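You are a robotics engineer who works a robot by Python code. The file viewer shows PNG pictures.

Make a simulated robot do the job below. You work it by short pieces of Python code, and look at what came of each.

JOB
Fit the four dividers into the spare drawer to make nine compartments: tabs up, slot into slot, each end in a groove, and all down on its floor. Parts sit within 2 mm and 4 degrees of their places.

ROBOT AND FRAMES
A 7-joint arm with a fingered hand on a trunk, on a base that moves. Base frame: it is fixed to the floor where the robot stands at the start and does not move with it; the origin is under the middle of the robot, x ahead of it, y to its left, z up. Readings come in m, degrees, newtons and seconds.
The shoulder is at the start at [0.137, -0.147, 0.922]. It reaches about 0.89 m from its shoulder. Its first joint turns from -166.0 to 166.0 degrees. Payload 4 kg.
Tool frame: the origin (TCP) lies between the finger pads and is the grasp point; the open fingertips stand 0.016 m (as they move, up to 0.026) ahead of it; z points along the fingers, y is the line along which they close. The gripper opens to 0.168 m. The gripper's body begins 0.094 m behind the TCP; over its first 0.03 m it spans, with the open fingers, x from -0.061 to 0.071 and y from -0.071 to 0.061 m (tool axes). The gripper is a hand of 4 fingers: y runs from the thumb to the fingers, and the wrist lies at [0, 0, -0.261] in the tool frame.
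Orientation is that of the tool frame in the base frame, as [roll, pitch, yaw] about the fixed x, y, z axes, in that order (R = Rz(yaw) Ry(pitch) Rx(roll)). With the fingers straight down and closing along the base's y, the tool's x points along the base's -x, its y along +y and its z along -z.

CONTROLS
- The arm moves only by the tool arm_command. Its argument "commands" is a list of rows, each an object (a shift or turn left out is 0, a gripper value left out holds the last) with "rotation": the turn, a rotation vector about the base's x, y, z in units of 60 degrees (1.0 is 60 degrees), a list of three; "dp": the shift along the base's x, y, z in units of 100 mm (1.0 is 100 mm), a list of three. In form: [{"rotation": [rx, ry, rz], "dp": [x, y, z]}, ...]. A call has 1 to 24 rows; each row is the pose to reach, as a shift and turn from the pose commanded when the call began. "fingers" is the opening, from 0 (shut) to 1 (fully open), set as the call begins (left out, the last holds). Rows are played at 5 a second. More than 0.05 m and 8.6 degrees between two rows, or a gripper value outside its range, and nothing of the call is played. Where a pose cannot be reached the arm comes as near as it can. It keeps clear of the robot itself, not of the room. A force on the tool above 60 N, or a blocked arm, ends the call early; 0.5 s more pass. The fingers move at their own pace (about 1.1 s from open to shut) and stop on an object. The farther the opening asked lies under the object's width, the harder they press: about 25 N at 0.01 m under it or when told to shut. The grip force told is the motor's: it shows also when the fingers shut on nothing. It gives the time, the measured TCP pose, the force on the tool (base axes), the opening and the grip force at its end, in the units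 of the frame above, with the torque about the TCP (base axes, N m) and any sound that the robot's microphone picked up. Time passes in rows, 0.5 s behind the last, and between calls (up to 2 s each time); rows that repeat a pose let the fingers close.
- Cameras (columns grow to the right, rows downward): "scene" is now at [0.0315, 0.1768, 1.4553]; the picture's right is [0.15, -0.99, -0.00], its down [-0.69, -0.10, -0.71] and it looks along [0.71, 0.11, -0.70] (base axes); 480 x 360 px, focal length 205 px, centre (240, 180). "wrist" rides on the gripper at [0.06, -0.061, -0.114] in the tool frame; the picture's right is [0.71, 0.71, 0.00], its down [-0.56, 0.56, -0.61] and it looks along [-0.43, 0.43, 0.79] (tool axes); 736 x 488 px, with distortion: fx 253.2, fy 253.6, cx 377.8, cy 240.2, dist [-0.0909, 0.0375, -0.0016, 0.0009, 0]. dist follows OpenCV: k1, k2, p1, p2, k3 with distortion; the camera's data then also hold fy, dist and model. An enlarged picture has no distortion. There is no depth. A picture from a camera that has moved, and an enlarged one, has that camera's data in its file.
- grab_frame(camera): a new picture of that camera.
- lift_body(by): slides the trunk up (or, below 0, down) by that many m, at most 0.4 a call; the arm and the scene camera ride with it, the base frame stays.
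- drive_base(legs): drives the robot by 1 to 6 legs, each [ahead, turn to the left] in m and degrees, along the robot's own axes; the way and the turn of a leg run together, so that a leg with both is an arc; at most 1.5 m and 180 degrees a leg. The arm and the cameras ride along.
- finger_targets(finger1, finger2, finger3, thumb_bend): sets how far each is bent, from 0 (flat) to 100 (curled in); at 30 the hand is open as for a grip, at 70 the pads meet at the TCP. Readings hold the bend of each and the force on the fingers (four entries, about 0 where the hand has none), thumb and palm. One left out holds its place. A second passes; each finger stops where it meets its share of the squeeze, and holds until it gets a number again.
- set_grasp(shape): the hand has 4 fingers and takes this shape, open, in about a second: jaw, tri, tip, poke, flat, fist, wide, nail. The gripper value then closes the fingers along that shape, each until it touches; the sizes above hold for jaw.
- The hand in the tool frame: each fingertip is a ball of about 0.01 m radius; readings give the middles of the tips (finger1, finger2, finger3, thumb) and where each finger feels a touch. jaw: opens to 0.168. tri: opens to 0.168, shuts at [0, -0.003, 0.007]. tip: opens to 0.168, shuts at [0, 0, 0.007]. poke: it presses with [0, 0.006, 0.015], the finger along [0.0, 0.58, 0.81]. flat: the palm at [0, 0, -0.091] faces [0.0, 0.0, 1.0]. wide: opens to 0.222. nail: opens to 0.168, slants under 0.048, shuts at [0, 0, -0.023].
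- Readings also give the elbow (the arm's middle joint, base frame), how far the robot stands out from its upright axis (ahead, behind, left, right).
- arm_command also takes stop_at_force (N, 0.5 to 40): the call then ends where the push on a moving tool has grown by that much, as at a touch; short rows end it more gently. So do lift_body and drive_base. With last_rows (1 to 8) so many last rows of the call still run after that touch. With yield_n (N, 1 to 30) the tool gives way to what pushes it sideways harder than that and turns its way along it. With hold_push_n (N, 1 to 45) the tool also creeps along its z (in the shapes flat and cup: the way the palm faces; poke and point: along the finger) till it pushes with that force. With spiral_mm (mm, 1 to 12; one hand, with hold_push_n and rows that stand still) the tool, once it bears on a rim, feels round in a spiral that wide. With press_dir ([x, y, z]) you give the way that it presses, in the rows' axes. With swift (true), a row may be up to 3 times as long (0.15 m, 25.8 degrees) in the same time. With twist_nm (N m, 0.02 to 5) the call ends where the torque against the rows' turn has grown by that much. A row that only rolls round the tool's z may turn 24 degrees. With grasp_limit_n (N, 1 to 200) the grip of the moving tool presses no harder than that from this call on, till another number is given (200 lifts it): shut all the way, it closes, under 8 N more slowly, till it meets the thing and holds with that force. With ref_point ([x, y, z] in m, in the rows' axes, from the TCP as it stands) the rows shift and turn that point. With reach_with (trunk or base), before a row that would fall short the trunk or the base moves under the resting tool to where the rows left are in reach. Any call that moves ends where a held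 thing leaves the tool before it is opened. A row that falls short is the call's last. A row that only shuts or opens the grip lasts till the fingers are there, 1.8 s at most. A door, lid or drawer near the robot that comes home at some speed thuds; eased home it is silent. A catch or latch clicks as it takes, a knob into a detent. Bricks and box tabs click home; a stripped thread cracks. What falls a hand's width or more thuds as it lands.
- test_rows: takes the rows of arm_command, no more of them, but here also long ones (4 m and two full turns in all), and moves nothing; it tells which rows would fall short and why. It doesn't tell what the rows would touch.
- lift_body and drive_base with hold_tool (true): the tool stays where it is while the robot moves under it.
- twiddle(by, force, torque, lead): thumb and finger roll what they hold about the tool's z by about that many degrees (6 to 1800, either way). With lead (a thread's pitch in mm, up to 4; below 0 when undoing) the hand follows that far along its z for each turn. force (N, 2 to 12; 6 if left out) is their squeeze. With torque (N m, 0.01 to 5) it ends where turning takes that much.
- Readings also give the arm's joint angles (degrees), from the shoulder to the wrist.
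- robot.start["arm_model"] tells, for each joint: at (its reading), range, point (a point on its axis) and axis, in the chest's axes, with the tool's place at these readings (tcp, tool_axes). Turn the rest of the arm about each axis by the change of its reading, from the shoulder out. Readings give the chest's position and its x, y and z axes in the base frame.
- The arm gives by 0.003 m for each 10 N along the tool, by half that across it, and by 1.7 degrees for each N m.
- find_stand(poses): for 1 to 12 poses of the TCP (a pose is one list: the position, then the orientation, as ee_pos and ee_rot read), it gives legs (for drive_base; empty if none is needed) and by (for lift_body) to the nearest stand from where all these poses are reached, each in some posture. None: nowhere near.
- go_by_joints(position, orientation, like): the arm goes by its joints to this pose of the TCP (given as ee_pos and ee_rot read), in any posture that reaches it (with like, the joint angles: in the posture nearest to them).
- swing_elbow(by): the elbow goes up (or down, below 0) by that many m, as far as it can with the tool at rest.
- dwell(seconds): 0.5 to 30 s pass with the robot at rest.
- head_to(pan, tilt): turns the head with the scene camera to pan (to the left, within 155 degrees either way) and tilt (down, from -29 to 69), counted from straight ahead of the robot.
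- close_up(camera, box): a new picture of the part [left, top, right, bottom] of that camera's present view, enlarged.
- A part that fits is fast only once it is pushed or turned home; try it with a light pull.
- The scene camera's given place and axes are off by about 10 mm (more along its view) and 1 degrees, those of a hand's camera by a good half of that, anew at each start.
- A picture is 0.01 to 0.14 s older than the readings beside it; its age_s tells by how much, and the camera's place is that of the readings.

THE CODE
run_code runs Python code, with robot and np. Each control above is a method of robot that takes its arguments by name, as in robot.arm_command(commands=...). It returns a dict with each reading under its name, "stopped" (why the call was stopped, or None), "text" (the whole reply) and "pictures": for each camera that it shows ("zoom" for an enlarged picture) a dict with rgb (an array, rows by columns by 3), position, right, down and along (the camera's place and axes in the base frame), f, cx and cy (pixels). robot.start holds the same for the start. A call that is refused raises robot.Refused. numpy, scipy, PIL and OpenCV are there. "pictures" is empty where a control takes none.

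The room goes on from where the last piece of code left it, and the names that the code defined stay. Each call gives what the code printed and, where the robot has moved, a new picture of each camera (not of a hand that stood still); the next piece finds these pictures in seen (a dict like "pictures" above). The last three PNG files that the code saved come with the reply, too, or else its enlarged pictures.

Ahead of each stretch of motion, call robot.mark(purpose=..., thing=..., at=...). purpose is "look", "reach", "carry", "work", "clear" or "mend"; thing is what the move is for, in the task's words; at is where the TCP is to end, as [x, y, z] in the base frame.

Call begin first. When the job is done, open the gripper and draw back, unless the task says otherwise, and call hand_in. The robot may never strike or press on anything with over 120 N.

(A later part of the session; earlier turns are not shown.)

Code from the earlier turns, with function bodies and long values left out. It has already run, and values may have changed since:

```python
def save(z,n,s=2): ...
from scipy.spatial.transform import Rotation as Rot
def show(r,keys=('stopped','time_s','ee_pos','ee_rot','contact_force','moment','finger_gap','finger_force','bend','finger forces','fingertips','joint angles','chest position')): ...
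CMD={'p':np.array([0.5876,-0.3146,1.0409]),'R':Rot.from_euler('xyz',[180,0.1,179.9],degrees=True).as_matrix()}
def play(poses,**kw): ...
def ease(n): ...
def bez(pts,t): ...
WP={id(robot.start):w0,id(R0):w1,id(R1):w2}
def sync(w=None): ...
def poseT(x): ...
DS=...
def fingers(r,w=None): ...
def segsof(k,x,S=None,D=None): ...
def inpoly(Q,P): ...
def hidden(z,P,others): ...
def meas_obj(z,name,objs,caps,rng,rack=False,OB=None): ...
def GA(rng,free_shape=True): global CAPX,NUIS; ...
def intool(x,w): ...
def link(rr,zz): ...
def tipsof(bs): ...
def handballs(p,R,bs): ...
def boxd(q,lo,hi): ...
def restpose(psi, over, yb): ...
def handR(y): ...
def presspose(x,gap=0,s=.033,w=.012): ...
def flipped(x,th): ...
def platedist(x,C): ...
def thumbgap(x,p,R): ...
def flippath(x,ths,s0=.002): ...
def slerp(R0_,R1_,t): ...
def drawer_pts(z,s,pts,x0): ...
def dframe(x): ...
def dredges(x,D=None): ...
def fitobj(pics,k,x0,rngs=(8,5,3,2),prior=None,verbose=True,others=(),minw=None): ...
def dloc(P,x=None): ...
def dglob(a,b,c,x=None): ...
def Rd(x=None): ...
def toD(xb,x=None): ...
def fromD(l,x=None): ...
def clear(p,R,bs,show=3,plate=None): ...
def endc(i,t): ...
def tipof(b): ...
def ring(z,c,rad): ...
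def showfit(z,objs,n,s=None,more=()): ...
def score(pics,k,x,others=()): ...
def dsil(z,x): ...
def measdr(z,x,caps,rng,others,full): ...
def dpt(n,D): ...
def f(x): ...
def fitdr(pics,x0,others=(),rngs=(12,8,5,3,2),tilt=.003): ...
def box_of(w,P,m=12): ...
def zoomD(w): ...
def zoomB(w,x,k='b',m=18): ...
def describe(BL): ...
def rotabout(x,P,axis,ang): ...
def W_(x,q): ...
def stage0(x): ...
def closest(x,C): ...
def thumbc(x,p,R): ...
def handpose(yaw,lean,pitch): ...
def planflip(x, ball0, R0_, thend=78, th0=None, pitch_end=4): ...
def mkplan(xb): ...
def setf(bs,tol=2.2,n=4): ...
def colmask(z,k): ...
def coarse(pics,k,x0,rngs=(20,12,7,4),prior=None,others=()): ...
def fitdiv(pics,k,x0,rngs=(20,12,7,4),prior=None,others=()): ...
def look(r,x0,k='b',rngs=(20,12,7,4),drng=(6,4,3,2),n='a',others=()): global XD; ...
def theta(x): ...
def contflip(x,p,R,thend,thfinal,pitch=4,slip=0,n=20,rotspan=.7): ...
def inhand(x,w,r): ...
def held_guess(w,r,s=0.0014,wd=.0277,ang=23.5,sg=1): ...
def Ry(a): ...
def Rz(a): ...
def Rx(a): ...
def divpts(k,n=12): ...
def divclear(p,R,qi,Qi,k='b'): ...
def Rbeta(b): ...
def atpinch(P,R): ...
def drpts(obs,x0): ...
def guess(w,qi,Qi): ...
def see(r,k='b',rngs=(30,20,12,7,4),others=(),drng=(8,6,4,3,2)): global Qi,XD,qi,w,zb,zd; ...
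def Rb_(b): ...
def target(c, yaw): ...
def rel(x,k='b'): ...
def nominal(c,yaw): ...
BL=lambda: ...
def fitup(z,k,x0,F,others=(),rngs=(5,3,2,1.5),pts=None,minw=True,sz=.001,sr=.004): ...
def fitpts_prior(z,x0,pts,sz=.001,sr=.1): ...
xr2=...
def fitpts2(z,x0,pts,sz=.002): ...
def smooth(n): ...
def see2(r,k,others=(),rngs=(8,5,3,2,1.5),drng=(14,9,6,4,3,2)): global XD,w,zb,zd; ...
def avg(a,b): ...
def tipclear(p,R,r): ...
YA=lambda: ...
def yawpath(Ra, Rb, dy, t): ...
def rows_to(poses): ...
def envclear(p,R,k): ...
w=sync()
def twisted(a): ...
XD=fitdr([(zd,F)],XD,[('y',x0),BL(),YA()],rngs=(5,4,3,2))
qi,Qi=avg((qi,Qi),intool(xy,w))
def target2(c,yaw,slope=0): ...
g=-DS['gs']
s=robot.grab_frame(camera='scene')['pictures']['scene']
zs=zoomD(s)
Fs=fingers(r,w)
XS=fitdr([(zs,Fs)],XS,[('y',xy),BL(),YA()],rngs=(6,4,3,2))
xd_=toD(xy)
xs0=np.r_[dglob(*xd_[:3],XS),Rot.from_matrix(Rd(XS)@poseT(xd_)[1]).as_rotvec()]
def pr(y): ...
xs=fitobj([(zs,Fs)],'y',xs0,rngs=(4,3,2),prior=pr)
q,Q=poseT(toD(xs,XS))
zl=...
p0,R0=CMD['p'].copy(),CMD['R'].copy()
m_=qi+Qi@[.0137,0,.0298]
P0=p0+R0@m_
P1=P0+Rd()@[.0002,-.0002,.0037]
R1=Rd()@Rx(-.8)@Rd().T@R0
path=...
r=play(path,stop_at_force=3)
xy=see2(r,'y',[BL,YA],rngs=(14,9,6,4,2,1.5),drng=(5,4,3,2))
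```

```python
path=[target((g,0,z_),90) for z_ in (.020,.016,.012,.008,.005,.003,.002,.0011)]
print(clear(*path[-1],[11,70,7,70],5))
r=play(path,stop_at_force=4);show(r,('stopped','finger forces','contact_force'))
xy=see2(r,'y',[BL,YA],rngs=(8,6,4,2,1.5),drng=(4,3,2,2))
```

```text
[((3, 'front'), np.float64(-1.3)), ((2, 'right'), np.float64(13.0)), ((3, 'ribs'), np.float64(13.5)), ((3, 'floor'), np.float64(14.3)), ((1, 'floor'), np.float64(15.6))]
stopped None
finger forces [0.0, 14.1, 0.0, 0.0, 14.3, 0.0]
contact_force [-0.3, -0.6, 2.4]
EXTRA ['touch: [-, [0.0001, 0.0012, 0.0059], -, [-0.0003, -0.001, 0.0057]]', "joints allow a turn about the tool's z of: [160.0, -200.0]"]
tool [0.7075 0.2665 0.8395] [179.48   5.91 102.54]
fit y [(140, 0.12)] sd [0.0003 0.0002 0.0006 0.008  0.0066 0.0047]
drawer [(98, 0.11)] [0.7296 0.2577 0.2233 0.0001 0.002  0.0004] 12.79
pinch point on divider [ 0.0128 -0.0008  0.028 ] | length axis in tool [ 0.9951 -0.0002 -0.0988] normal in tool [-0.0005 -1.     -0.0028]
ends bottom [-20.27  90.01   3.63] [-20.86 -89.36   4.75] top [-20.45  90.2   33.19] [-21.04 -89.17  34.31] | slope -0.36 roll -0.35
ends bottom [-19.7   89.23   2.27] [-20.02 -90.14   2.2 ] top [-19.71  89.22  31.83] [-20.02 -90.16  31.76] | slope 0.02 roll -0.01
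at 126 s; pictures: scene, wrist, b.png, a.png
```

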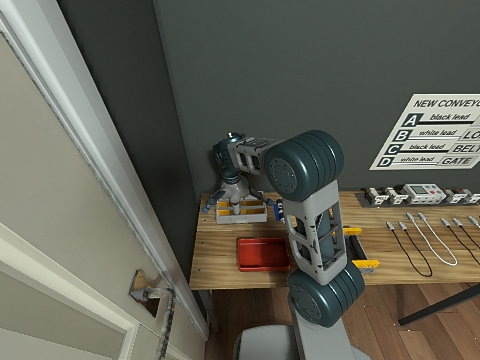

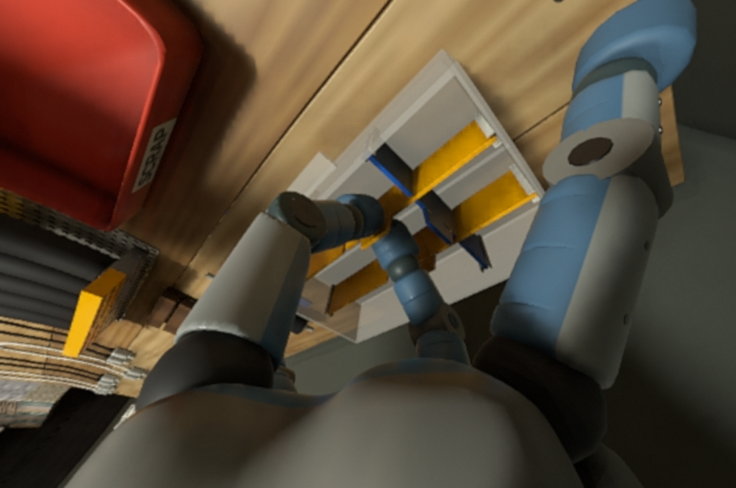

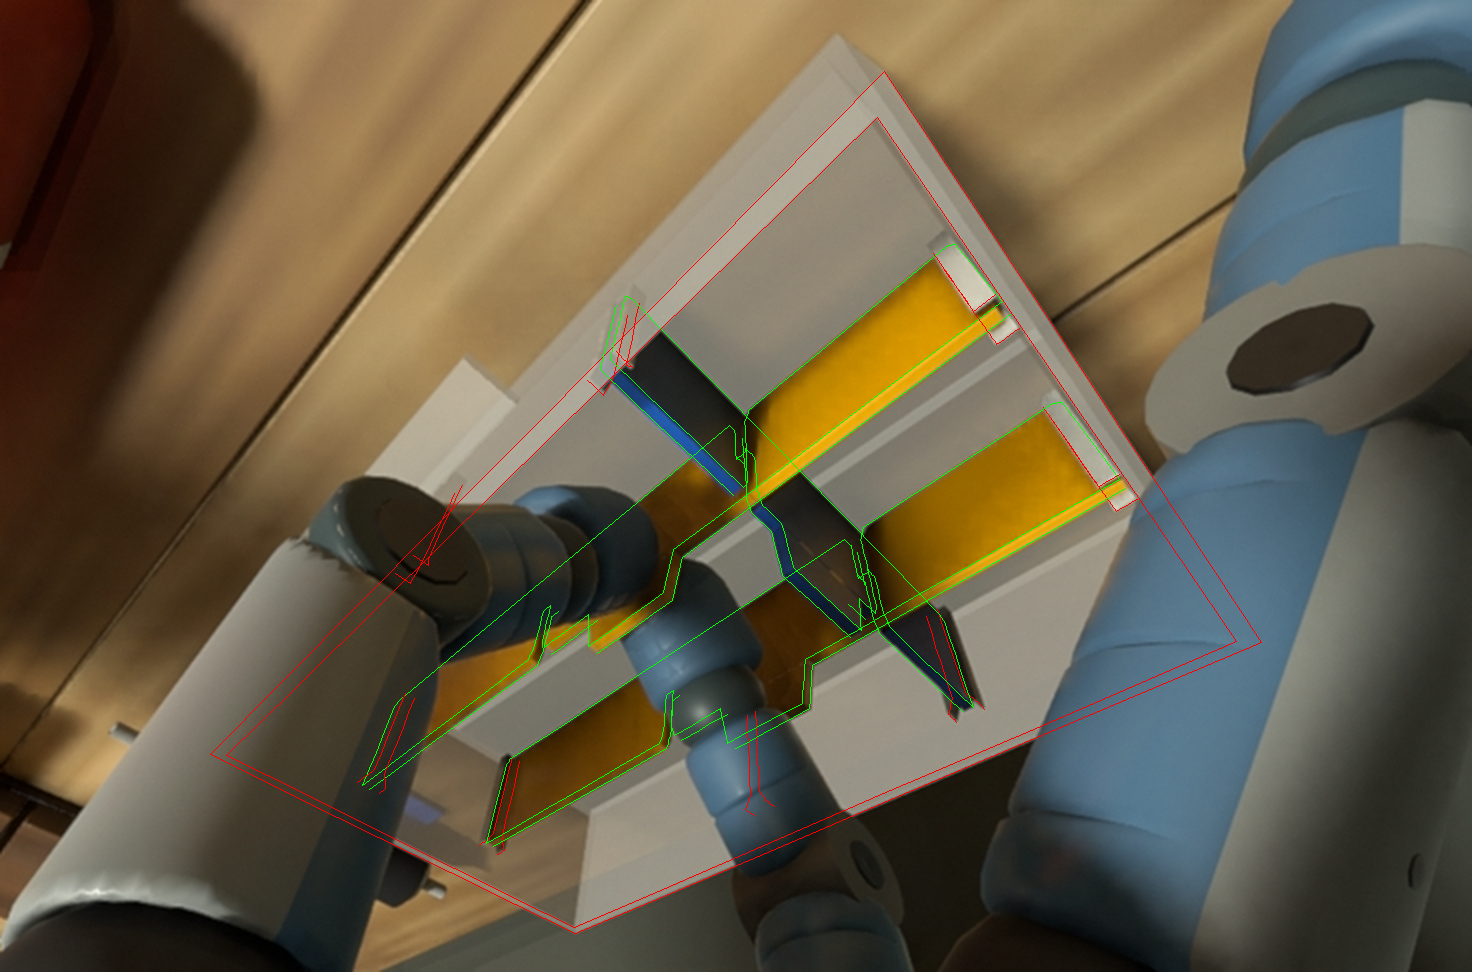

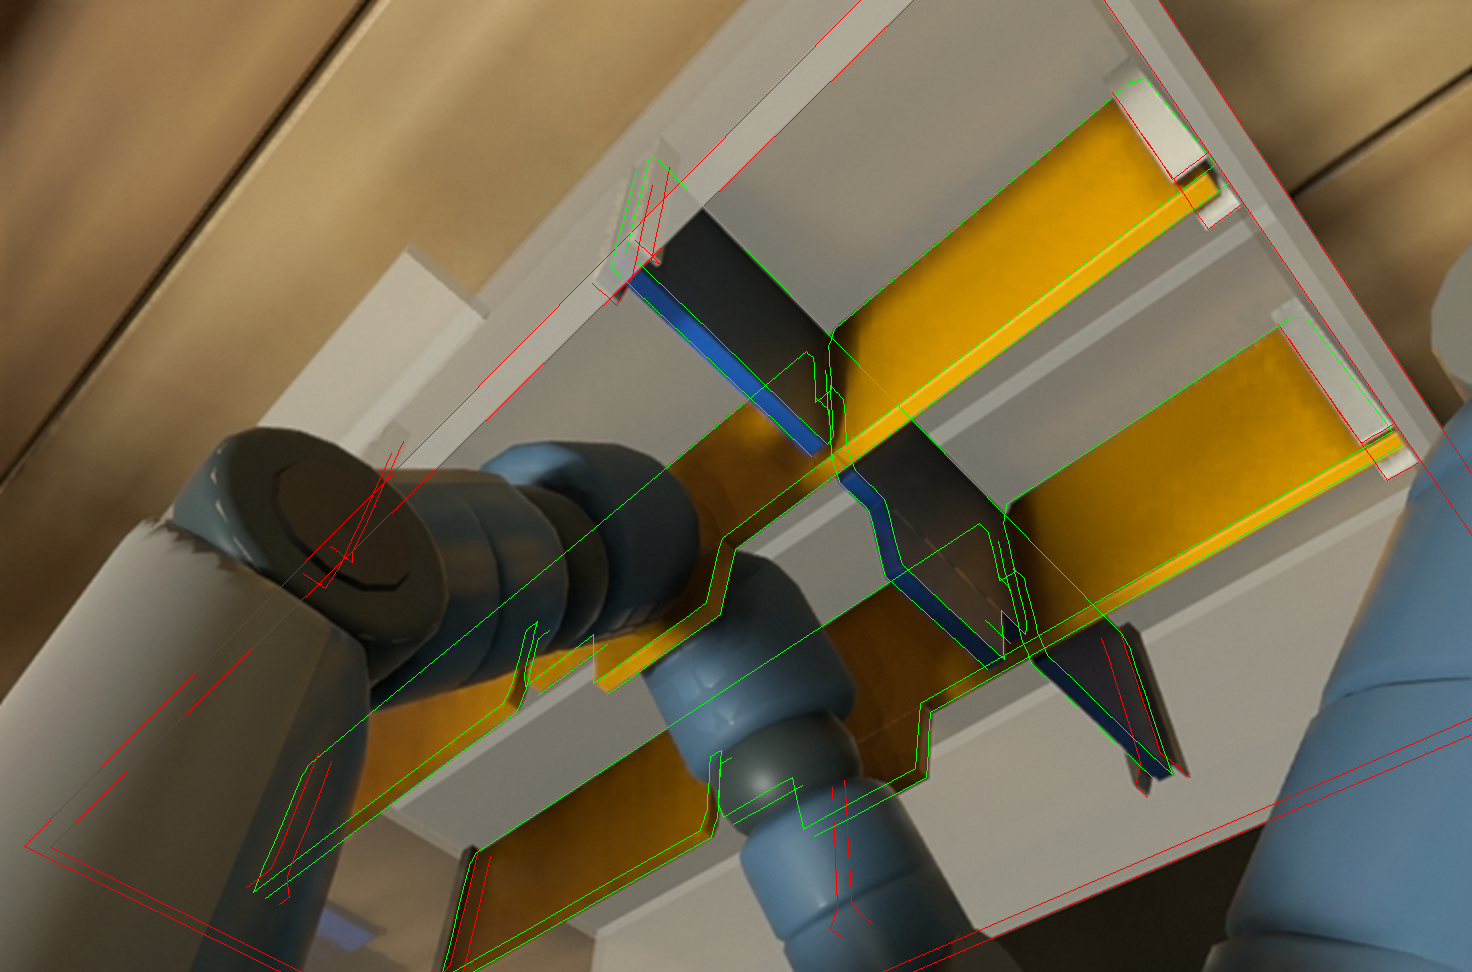

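```python
YC=lambda:('y',nominal((-DS['gs'],0,DS['tf']),90))
p0,R0=CMD['p'].copy(),CMD['R'].copy()
qr,Qr=poseT(xr2);yr=np.degrees(np.arctan2(Qr[1,0],Qr[0,0]));Qg=Rz(yr)@Rx(-5);Rg=Qg@np.diag([1,-1,-1.])
pg=qr+Qr@[0,0,.0305]+Qg@[0,0,.007];ph=pg+Qg@[0,0,.03];print(yr,pg,ph,clear(pg,Rg,[5,68,5,68],8))
path=[(p0+[0,0,h],R0) for h in (.004,.014)]
for t in ease(16): path.append((bez([p0+[0,0,.014],p0+[0,0,.085],[.76,.12,.91],ph+[-.012,.02,.05],ph],t),slerp(R0,Rg,t)))
print([clear(p,R,[5,69,5,68],1)[0] for p,R in path]);T=robot.test_rows(commands=rows_to(path))['text'];print(T[:30])
robot.mark(purpose='clear',thing='front yellow long divider',at=(p0+[0,0,.03]).tolist())
r=play([(p0,R0)]*2,fingers=.037);show(r,('stopped','bend','fingertips','finger forces','finger_gap'))
if max(r['finger forces'])<.6 and T.startswith('every'):
    robot.mark(purpose='reach',thing='red short divider, by its tab',at=ph.tolist())
    r=play(path);show(r,('stopped','bend','fingertips','finger forces','contact_force','joint angles'))
    w=sync();WP[id(r)]=w;F=fingers(r,w);za=zoomB(w,xr2,'r',26);showfit(za,[('r',xr2)],'a')
    s=robot.grab_frame(camera='scene')['pictures']['scene'];zs=zoomD(s)
    XS=fitdr([(zs,[])],XS,[BL(),YA(),YC()],rngs=(6,4,3,2))
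    nomS=lambda c,yaw:np.r_[dglob(*c,XS),Rot.from_matrix(Rd(XS)@Rz(yaw)).as_rotvec()]
    showfit(zs,[('y',nomS((-.02,0,DS['tf']),90)),('y',nomS((.02,0,DS['tf']),90)),('d',XS)],'b',3)
```

```text
103.06032413393193 [ 0.8106 -0.0272  0.8415] [ 0.808  -0.0278  0.8714] [((3, 'rack'), np.float64(-13.5)), ((1, 'rack'), np.float64(-12.5)), ((2, 'rack'), np.float64(4.2)), ((0, 'roller'), np.float64(9.2)), ((3, 'floor'), np.float64(15.7)), ((1, 'floor'), np.float64(20.0)), ((1, 'wall'), np.float64(26.5)), ((0, 'rack'), np.float64(28.1))]
[((3, 'front'), np.float64(-2.7)), ((3, 'front'), np.float64(1.0)), ((3, 'front'), np.float64(7.1)), ((3, 'front'), np.float64(14.8)), ((3, 'front'), np.float64(24.0)), ((3, 'front'), np.float64(32.8)), ((3, 'front'), np.float64(40.4)), ((3, 'right'), np.float64(44.1)), ((3, 'right'), np.float64(44.2)), ((1, 'wall'), np.float64(52.2)), ((1, 'wall'), np.float64(48.0)), ((1, 'wall'), np.float64(44.0)), ((1, 'wall'), np.float64(40.5)), ((1, 'wall'), np.float64(37.5)), ((3, 'rack'), np.float64(24.9)), ((3, 'rack'), np.float64(17.5)), ((3, 'rack'), np.float64(10.0)), ((3, 'rack'), np.float64(3.0))]
every row is in reach
fingerti
stopped None
bend [6.0, 69.0, 5.0, 68.0]
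fingertips [[0.1237, -0.0002, -0.0109], [0.0007, 0.0123, 0.0069], [-0.1239, -0.0003, -0.0119], [0.0005, -0.0111, 0.0064]]
finger forces [0.0, 0.0, 0.1, 0.1, 0.0, 0.0]
finger_gap 0.007
EXTRA ['mean force: [-0.13, -0.15, 1.37]', "joints allow a turn about the tool's z of: [160.0, -200.0]"]
stopped None
bend [5.0, 69.0, 5.0, 68.0]
fingertips [[0.1237, 0.0002, -0.0116], [-0.0006, 0.0125, 0.0062], [-0.1239, -0.0003, -0.0119], [0.0005, -0.0111, 0.0064]]
finger forces [0.0, 0.0, 0.1, 0.0, 0.1, 0.0]
contact_force [-0.6, 0.0, 0.6]
joint angles [17.2, -19.2, 16.0, 104.5, -2.0, 55.0, -9.3]
EXTRA ["joints allow a turn about the tool's z of: [190.0, -170.0]"]
tool [ 0.8075 -0.028   0.8679] [175.41  -0.25 103.08]
drawer [(198, 0.24)] [ 0.7292  0.2602  0.2229  0.     -0.      0.    ] 12.77
at 131 s; pictures: scene, wrist, a.png, b.png
```

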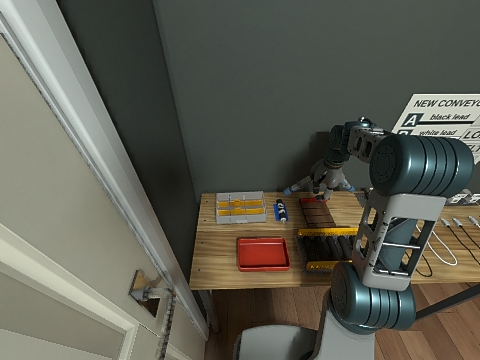

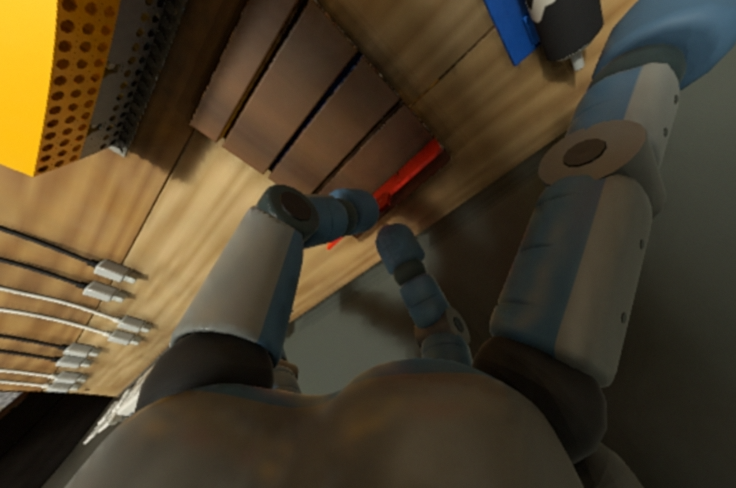

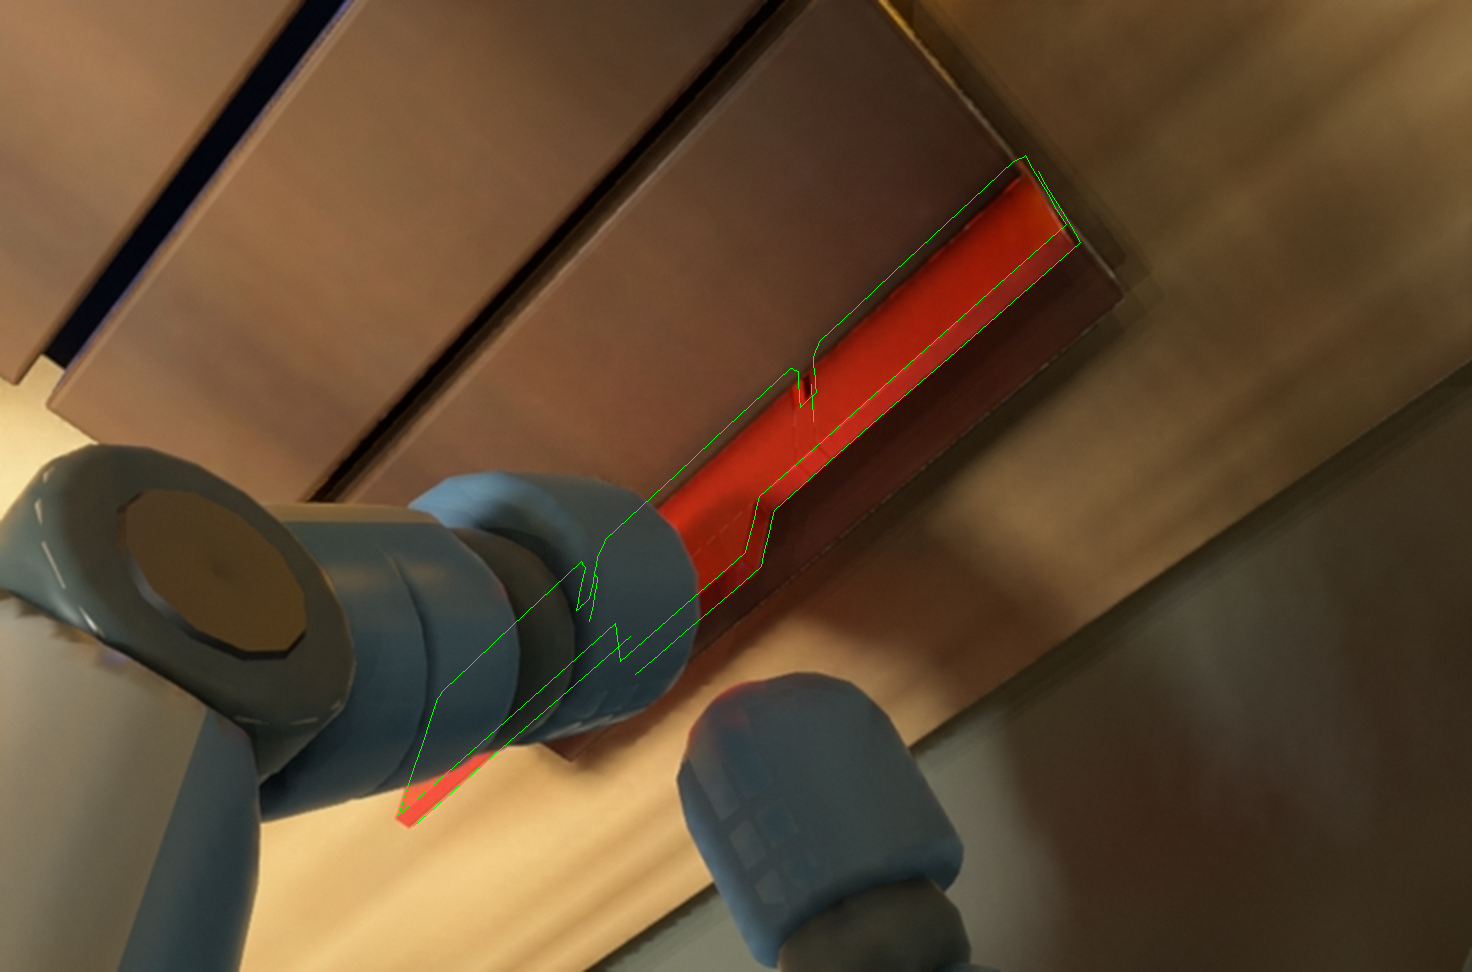

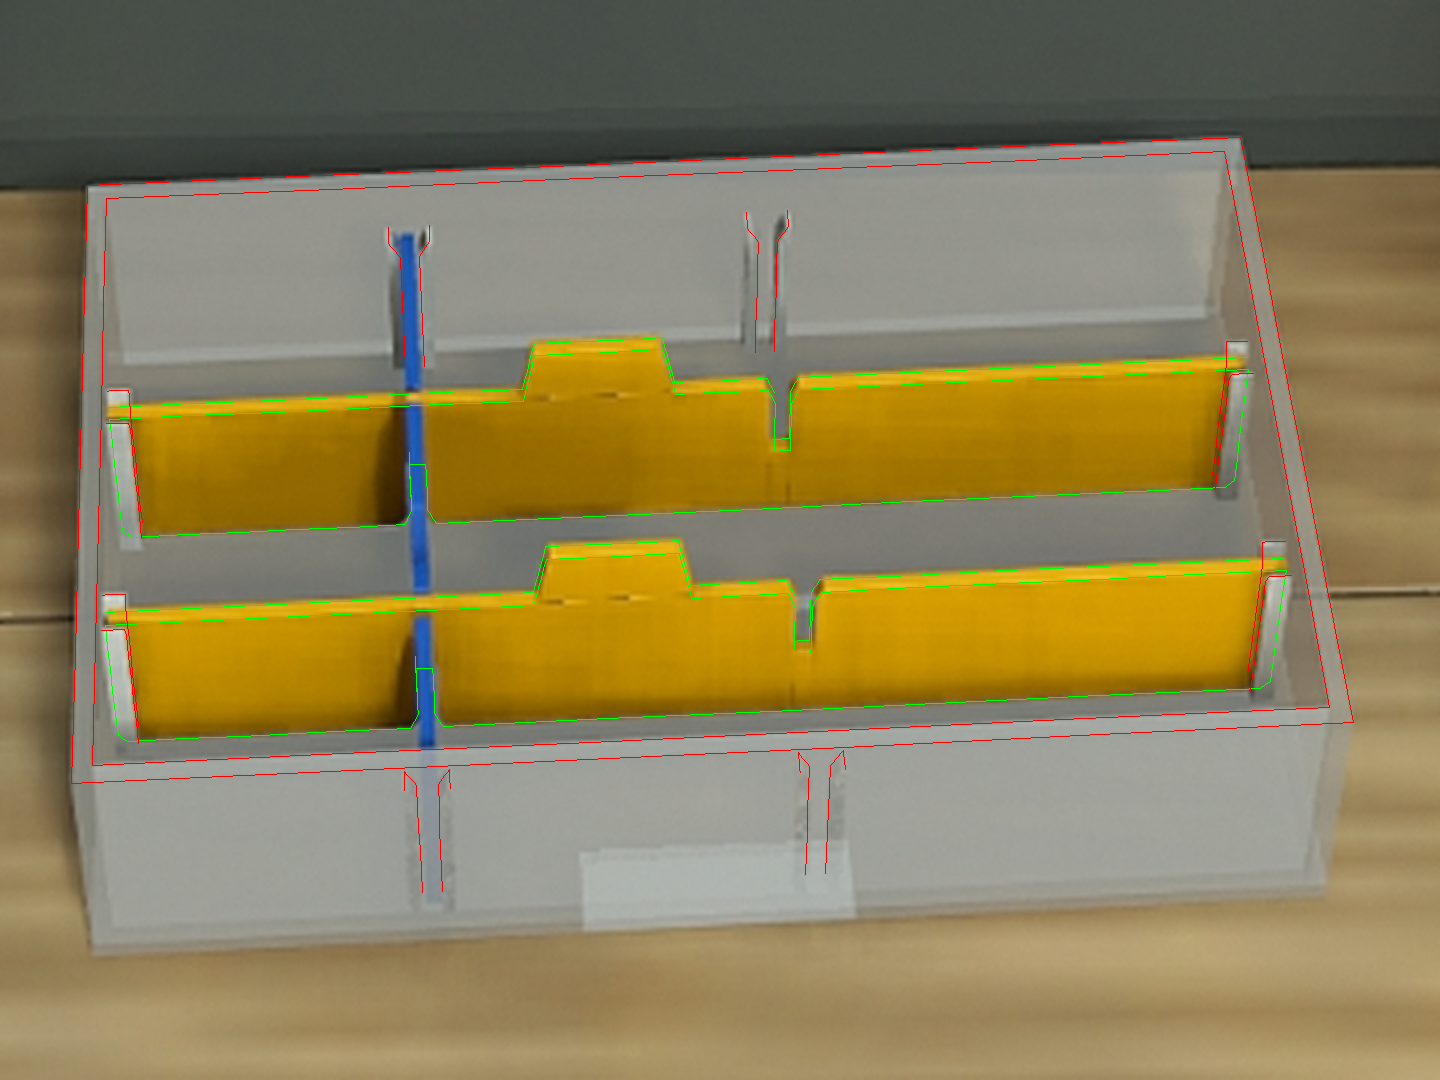

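```python
def fitlean(z,x0,F,th0,rngs=(6,4,3,2,1.5),sz=.0015):
    z0=x0[2];s0=poseT(x0)[1][2,1]
    def prior(y): R=poseT(y)[1];return np.r_[(y[2]-z0)/sz,R[2,0]/.003,(R[2,1]-s0)/.01]*2
    return fitobj([(z,F)],'r',x0,rngs=rngs,prior=prior,minw=True)
xr3=fitlean(za,xr2,F,0);print(xr3,theta(xr3));showfit(za,[('r',xr3)],'b')
p0,R0=CMD['p'].copy(),CMD['R'].copy()
qr,Qr=poseT(xr3);yr=np.degrees(np.arctan2(Qr[1,0],Qr[0,0]));Qg=Rz(yr)@Rx(-5);Rg=Qg@np.diag([1,-1,-1.])
pg=qr+Qr@[0,0,.0305]+Qg@[0,-.0003,.007];print(yr,pg,p0)
ax=Qg[:,2];d0=(p0-pg)@ax;off=p0-pg-d0*ax;print(d0,off)
path=[(pg+ax*d0*(1-t)+off*max(0,1-(i+1)/2),slerp(R0,Rg,min(1,(i+1)/2))) for i,t in enumerate((.1,.27,.45,.63,.8,.93,1))]
robot.mark(purpose='reach',thing='red short divider, by its tab',at=pg.tolist())
r=play(path,stop_at_force=3);show(r,('stopped','bend','fingertips','finger forces','contact_force','finger_gap'))
w=sync();WP[id(r)]=w;F=fingers(r,w);za=zoomB(w,xr3,'r',24)
xr4=fitlean(za,xr3,F,0,rngs=(10,6,4,3,2,1.5));print(xr4,theta(xr4));inhand(xr4,w,r);showfit(za,[('r',xr4)],'a')
```

```text
fit r [(63, 0.29)] sd [0.0004 0.0002 0.0007 0.0042 0.0051 0.0036]
[ 0.8148 -0.0267  0.8045 -0.0896 -0.1122  1.7913] 82.83222884134506
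102.78663739237109 [ 0.8107 -0.0276  0.8417] [ 0.8075 -0.028   0.8679]
0.026297994962893798 [-0.001   0.0001 -0.0001]
stopped None
bend [5.0, 69.0, 5.0, 68.0]
fingertips [[0.1237, 0.0002, -0.0116], [-0.0006, 0.0125, 0.0062], [-0.1239, -0.0003, -0.0119], [0.0005, -0.0111, 0.0064]]
finger forces [0.0, 0.0, 0.0, 0.1, 0.1, 0.1]
contact_force [0.1, 0.1, 0.8]
finger_gap 0.0071
EXTRA ["joints allow a turn about the tool's z of: [190.0, -170.0]"]
tool [ 0.8106 -0.0256  0.8438] [174.85   0.25 102.42]
fit r [(121, 0.24)] sd [0.0003 0.0001 0.0004 0.0049 0.006  0.0013]
[ 0.8139 -0.0255  0.8064 -0.08   -0.1     1.7895] 83.60628352061602
pinch point on divider [ 0.0005 -0.0014  0.0312] | length axis in tool [ 1.     -0.0035 -0.0047] normal in tool [-0.0034 -0.9998  0.0217]
at 133 s; pictures: scene, wrist, b.png, a.png
```

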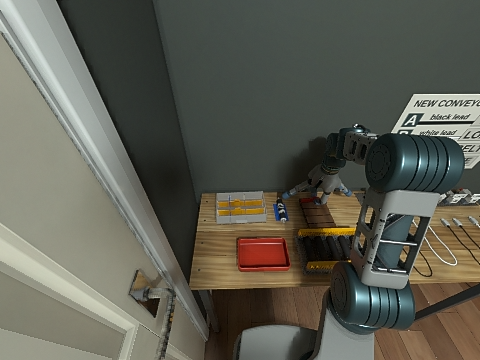

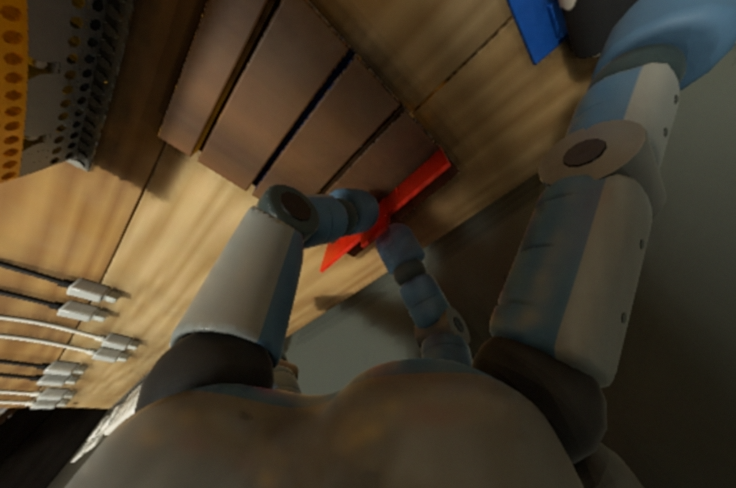

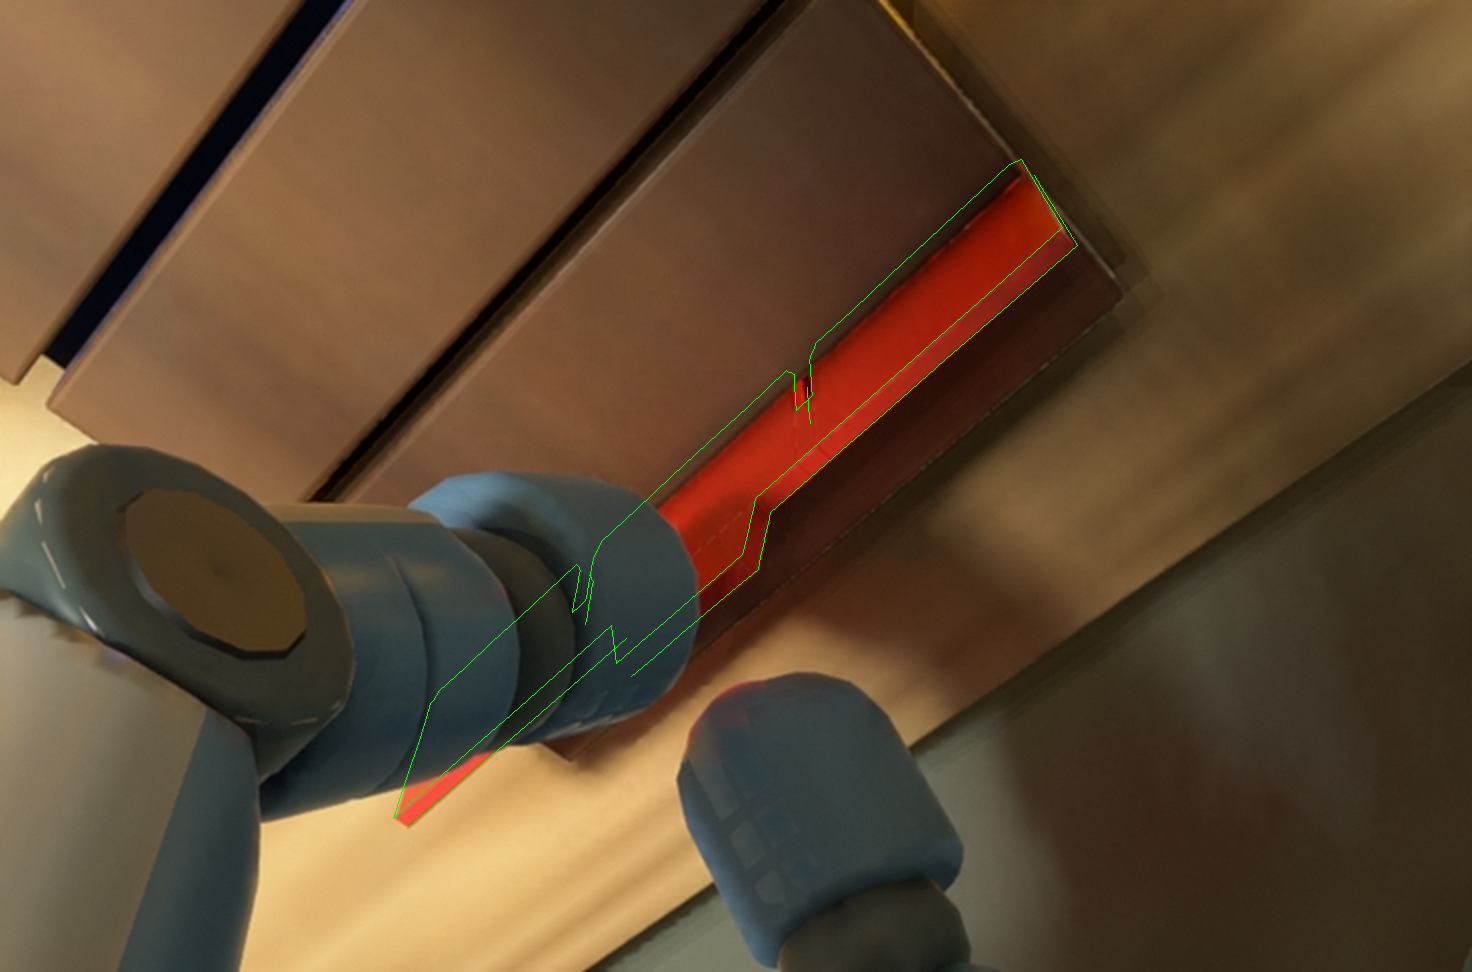

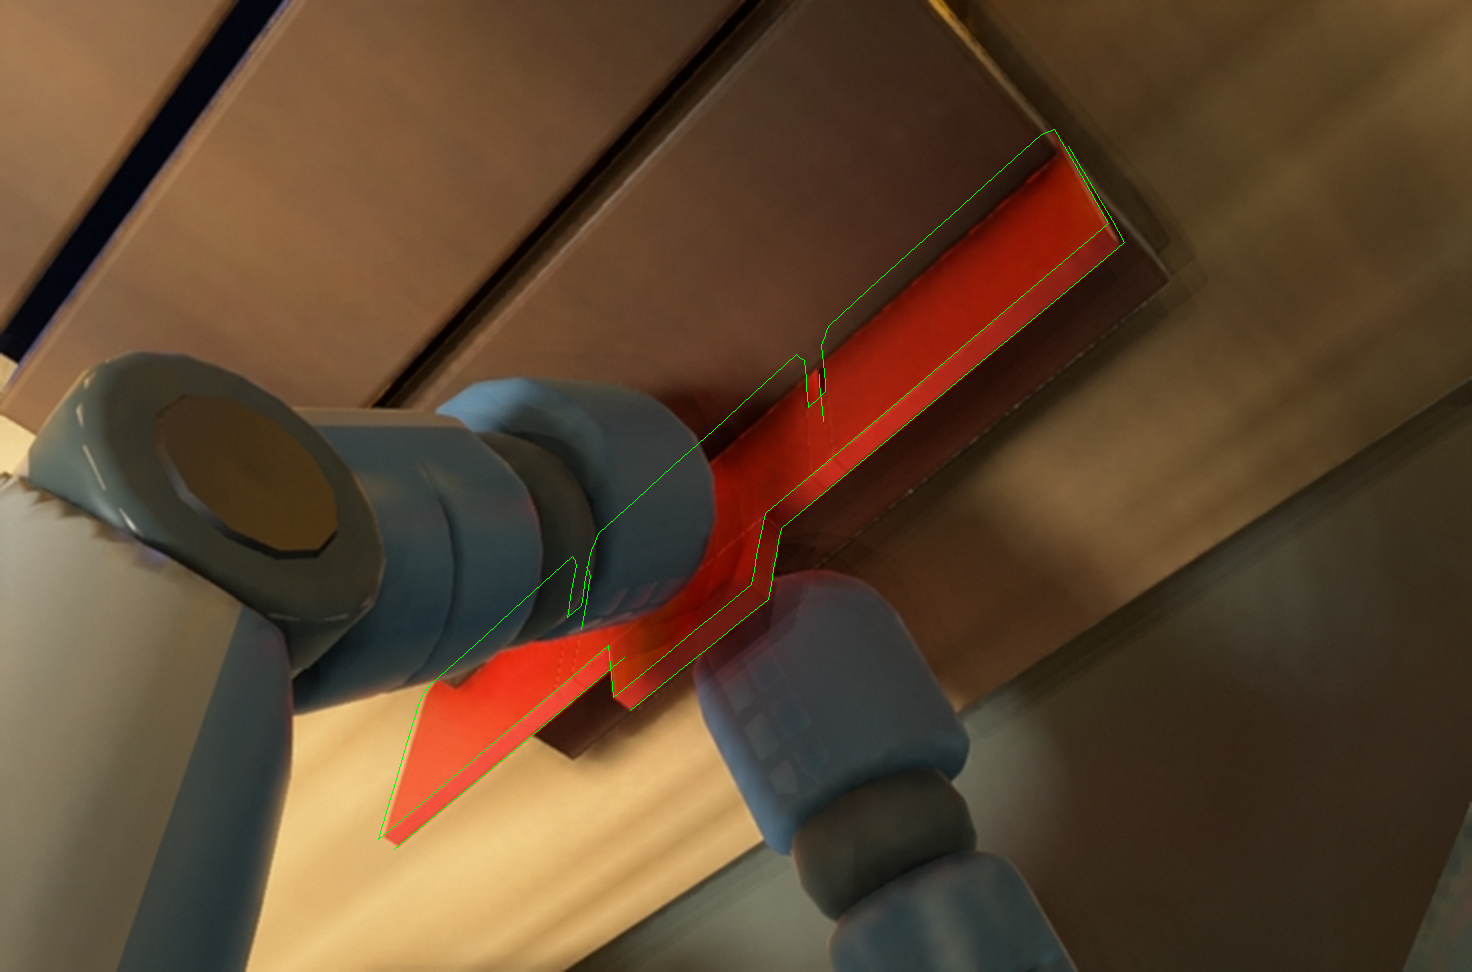

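```python
p0,R0=CMD['p'].copy(),CMD['R'].copy()
r=play([(p0,R0)]*2,fingers=0,grasp_limit_n=14);show(r,('stopped','bend','fingertips','finger forces','finger_gap'))
r=robot.finger_targets(finger3=34);show(r,('bend','fingertips','finger forces','finger_force'))
ff=r['finger forces'];Qi=np.diag([1,-1,-1.]);qi=np.array([0,0,.0063])-Qi@[.0005,0,.0315]
if ff[1]>7 and ff[4]>7:
    path=[(p0+ax*h,R0) for h in (.002,.006,.012,.019,.025,.028)]
    robot.mark(purpose='carry',thing='red short divider out of the rack',at=path[-1][0].tolist())
    r=play(path);show(r,('stopped','bend','fingertips','finger forces','contact_force'))
w=sync();WP[id(r)]=w;F=fingers(r,w);x0=guess(w,qi,Qi);za=zoomB(w,x0,'r')
xr5=fitdiv([(za,F)],'r',x0,rngs=(14,9,6,4));print(xr5,theta(xr5));inhand(xr5,w,r);showfit(za,[('r',xr5)],'a')
```

```text
stopped None
bend [19.0, 71.0, 19.0, 71.0]
fingertips [[0.1078, 0.0001, -0.001], [-0.0001, 0.0085, 0.0056], [-0.1069, -0.0001, 0.0001], [-0.0003, -0.0068, 0.006]]
finger forces [0.0, 12.1, 0.0, 0.0, 12.1, 0.0]
finger_gap 0.0011
EXTRA ['mean force: [0.04, 0.08, 0.16]', 'touch: [-, [-0.0001, 0.0016, 0.0061], -, [0.0012, -0.0016, 0.0062]]', "joints allow a turn about the tool's z of: [190.0, -170.0]"]
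bend [21.0, 71.0, 15.0, 71.0]
fingertips [[0.105, 0.0, 0.0011], [-0.0001, 0.0085, 0.0056], [-0.1099, -0.0002, -0.0021], [-0.0003, -0.0068, 0.006]]
finger forces [0.0, 11.3, 0.1, 0.1, 11.4, 0.0]
finger_force 11.3
EXTRA ['mean force: [0.06, 0.04, -0.23]', 'touch: [-, [0.0001, 0.002, 0.0054], -, [-0.0006, -0.0016, 0.0052]]']
stopped None
bend [20.0, 71.0, 15.0, 71.0]
fingertips [[0.105, 0.0, 0.0011], [-0.0001, 0.0085, 0.0056], [-0.111, 0.0008, -0.0009], [-0.0003, -0.0068, 0.006]]
finger forces [0.1, 11.4, 0.1, 0.1, 11.4, 0.1]
contact_force [0.2, -0.5, -0.2]
EXTRA ['touch: [-, [-0.0001, 0.0023, 0.0062], -, [-0.0008, -0.0005, 0.0059]]', "joints allow a turn about the tool's z of: [190.0, -170.0]"]
tool [ 0.8083 -0.0267  0.8722] [174.82   0.35 102.53]
fit r [(135, 0.21)] sd [0.0003 0.0001 0.0005 0.0053 0.004  0.003 ]
[ 0.812  -0.0268  0.8349 -0.0507 -0.0778  1.7926] 85.38321153128327
pinch point on divider [ 0.0008 -0.0004  0.0317] | length axis in tool [ 0.9999 -0.0032 -0.0143] normal in tool [-0.0034 -0.9999 -0.0099]
at 137 s; pictures: scene, wrist, a.png
```

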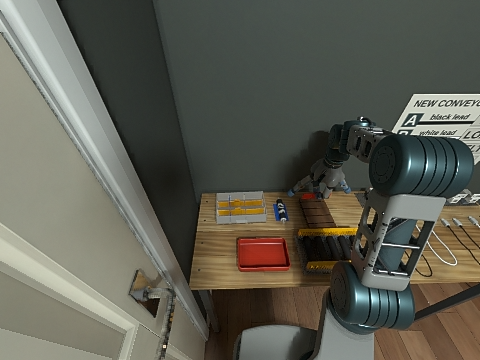

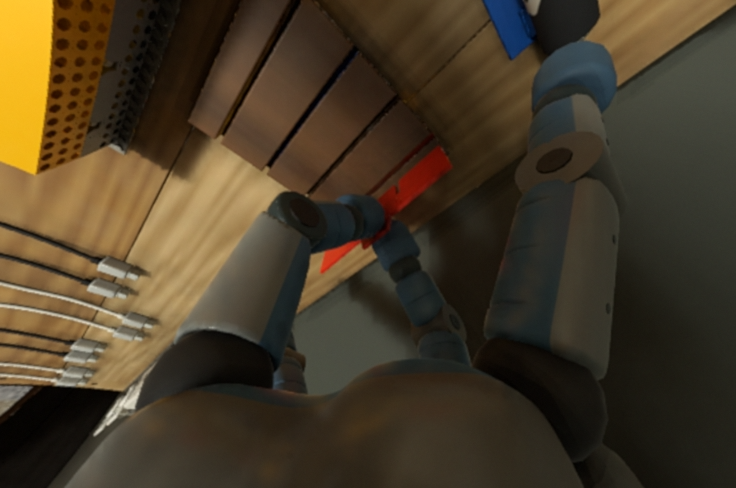

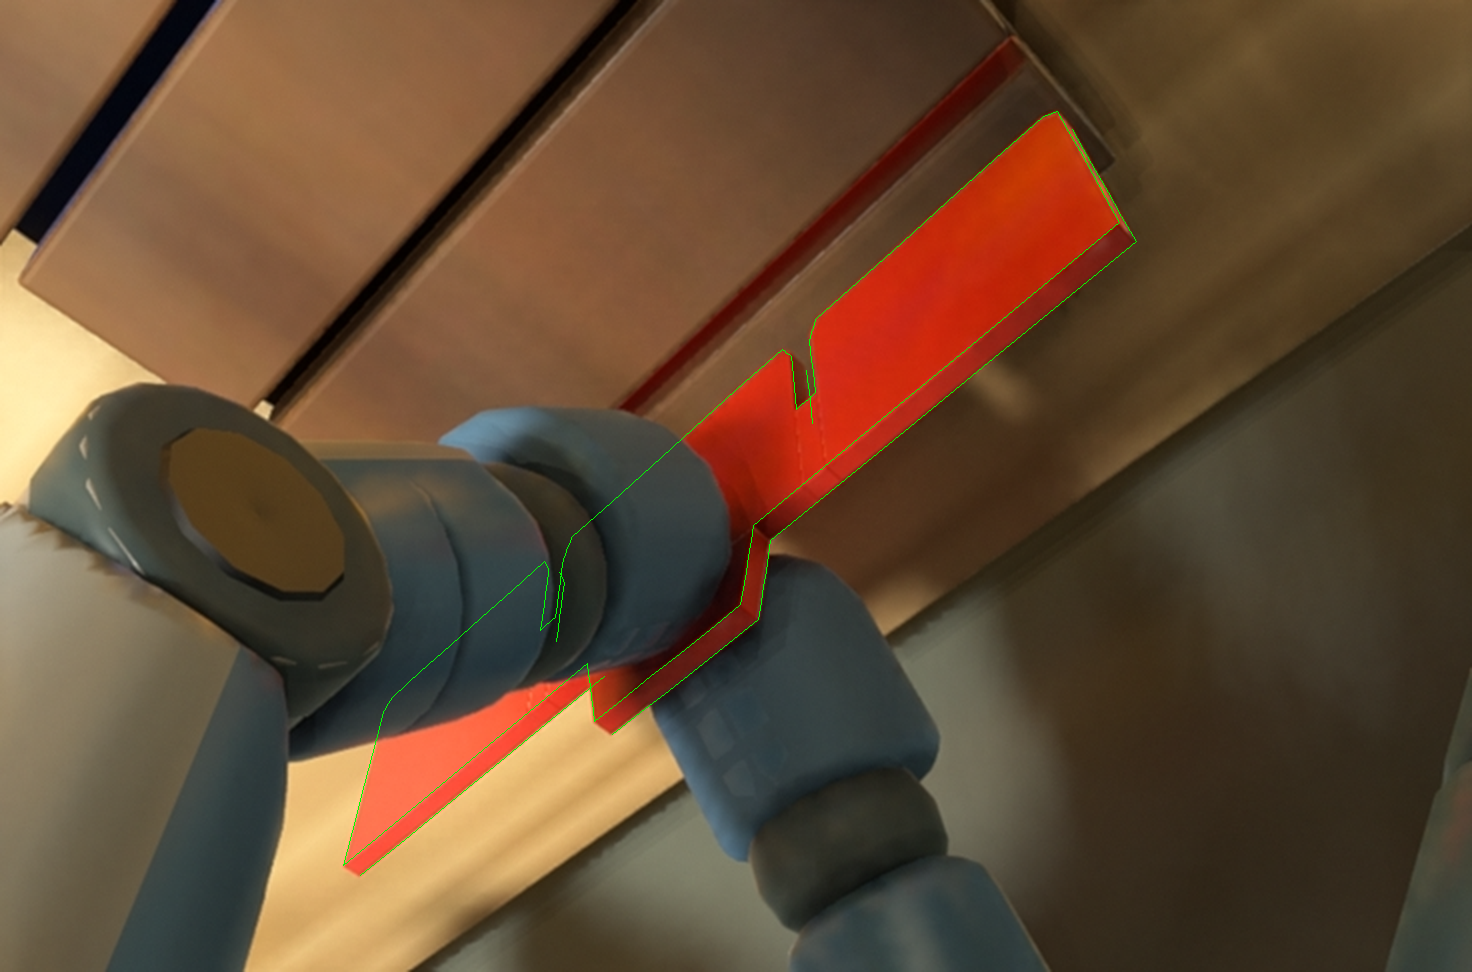

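```python
qi,Qi=intool(xr5,w)
robot.mark(purpose='carry',thing='red short divider: bend finger3 clear of the wall',at=CMD['p'].tolist())
r=robot.finger_targets(finger3=34);print(r['text'])
w=sync();WP[id(r)]=w;F=fingers(r,w);x0=guess(w,qi,Qi);za=zoomB(w,x0,'r')
xr6=fitobj([(za,F)],'r',x0,rngs=(8,5,3,2,1.5));inhand(xr6,w,r)
s=robot.grab_frame(camera='scene')['pictures']['scene'];z_=robot.close_up(camera='scene',box=[280,160,360,220])['pictures']['zoom'];save(z_,'b',2)
print(robot.test_rows(commands=[{'dp':[0,0,0]}])['text'])
```

```text
time_s: 138.2
ee_pos: [0.8089, -0.0261, 0.8714]
ee_rot: [174.9, 0.4, 102.4]
contact_force: [0.2, 0.0, -0.3]
mean force: [-0.03, -0.12, 0.12]
moment: [0.01, -0.01, -0.01]
finger_gap: 0.0909
finger_force: 11.5
shape: fingers
bend: [20.0, 71.0, 14.0, 71.0]
finger forces: [0.1, 11.3, 0.1, 0.1, 11.4, 0.0]
fingertips: [[0.105, 0.0, 0.0011], [-0.0001, 0.0085, 0.0056], [-0.1107, 0.0001, -0.0029], [-0.0003, -0.0068, 0.006]]
touch: [-, [-0.0001, 0.0029, 0.0067], -, [0.0001, -0.0016, 0.0059]]
joint angles: [16.7, -19.2, 15.5, 104.6, -1.1, 54.7, -9.2]
elbow: [0.5217, -0.0439, 1.2444]
trunk travel left (down, up): [-0.486, 0.104]
robot x, y, heading: [0.1985, 0.0021, 0.1]
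stands out: [0.67, 0.255, 0.267, 0.267]
chest position: [0.1969, -0.001, 1.0011]
chest axes: [[1.0, 0.0, -0.0001], [0.0, 1.0, 0.0], [0.0001, 0.0, 1.0]]
head pan, tilt: [8.6, 44.5]
tool [ 0.8084 -0.0267  0.8719] [174.86   0.35 102.53]
fit r [(137, 0.2)] sd [0.0002 0.0001 0.0004 0.0053 0.0042 0.0031]
pinch point on divider [ 0.0008 -0.0004  0.0316] | length axis in tool [ 0.9999 -0.0029 -0.0134] normal in tool [-0.003  -1.     -0.0093]
every row is in reach
fingertips at the last pose, as now bent (base frame): [[0.786, 0.076, 0.871], [0.817, -0.025, 0.867], [0.833, -0.136, 0.875], [0.803, -0.028, 0.866]]
at 138 s; pictures: scene, wrist, b.png
```

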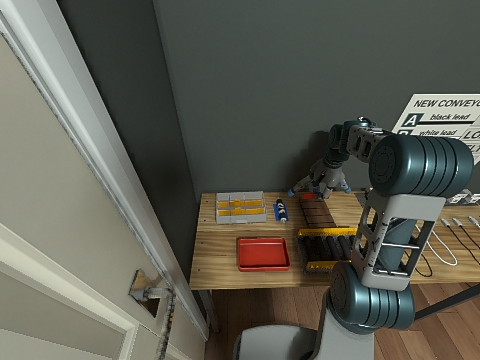

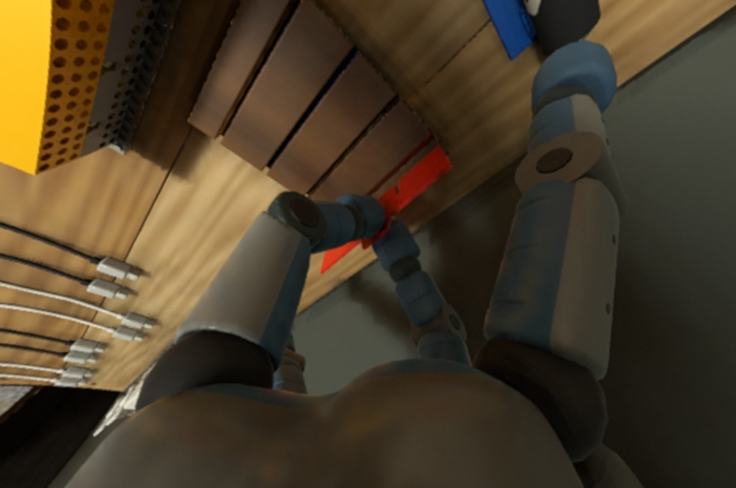

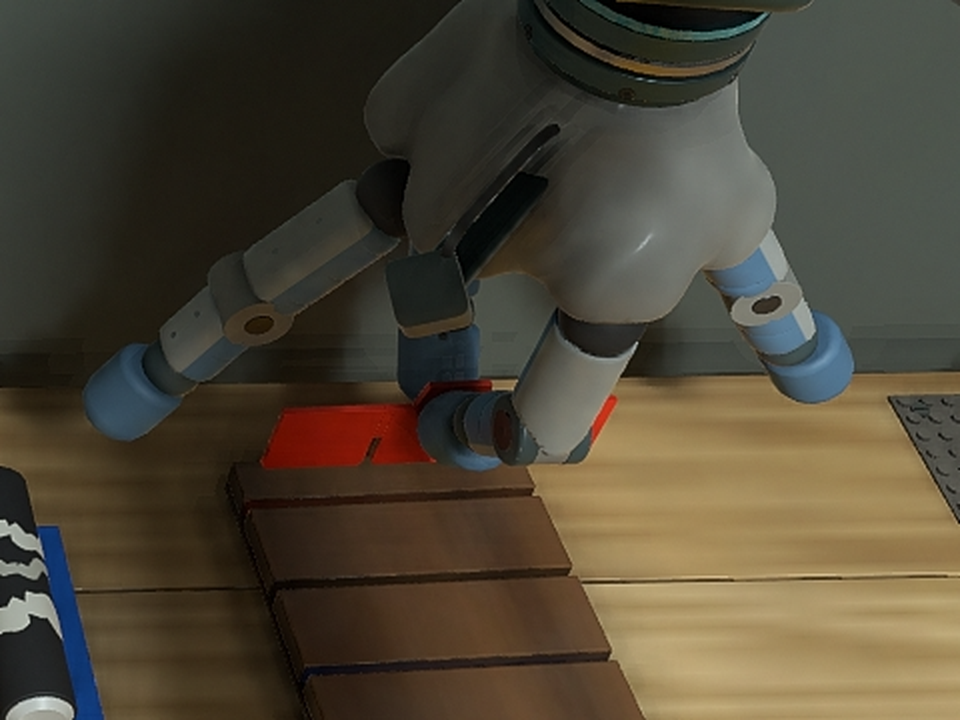

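```python
r=robot.finger_targets(finger3=75);print(r['bend'],r['fingertips'][2],r['finger forces'])
for i in range(3):
    b=r['bend'][2]
    if b>30:
        r=robot.finger_targets(finger3=34 if b>36 else 75) if b>36 else robot.dwell(seconds=.5)
        print('then',r['bend'],r['fingertips'][2],r['finger forces'])
        if r['bend'][2]>38: r=robot.finger_targets(finger3=34);print('back',r['bend'])
        break
    r=robot.dwell(seconds=.5);print(r['bend'],r['fingertips'][2],r['finger forces'])
    if abs(r['bend'][2]-b)<1: break
```

```text
[20.0, 71.0, 31.0, 71.0] [-0.0908, 0.0003, 0.009] [0.0, 11.3, 0.1, 0.0, 11.4, 0.1]
then [20.0, 71.0, 33.0, 71.0] [-0.0854, 0.0008, 0.0115] [0.0, 11.4, 0.1, 0.1, 11.4, 0.1]
at 140 s; pictures: scene, wrist
```

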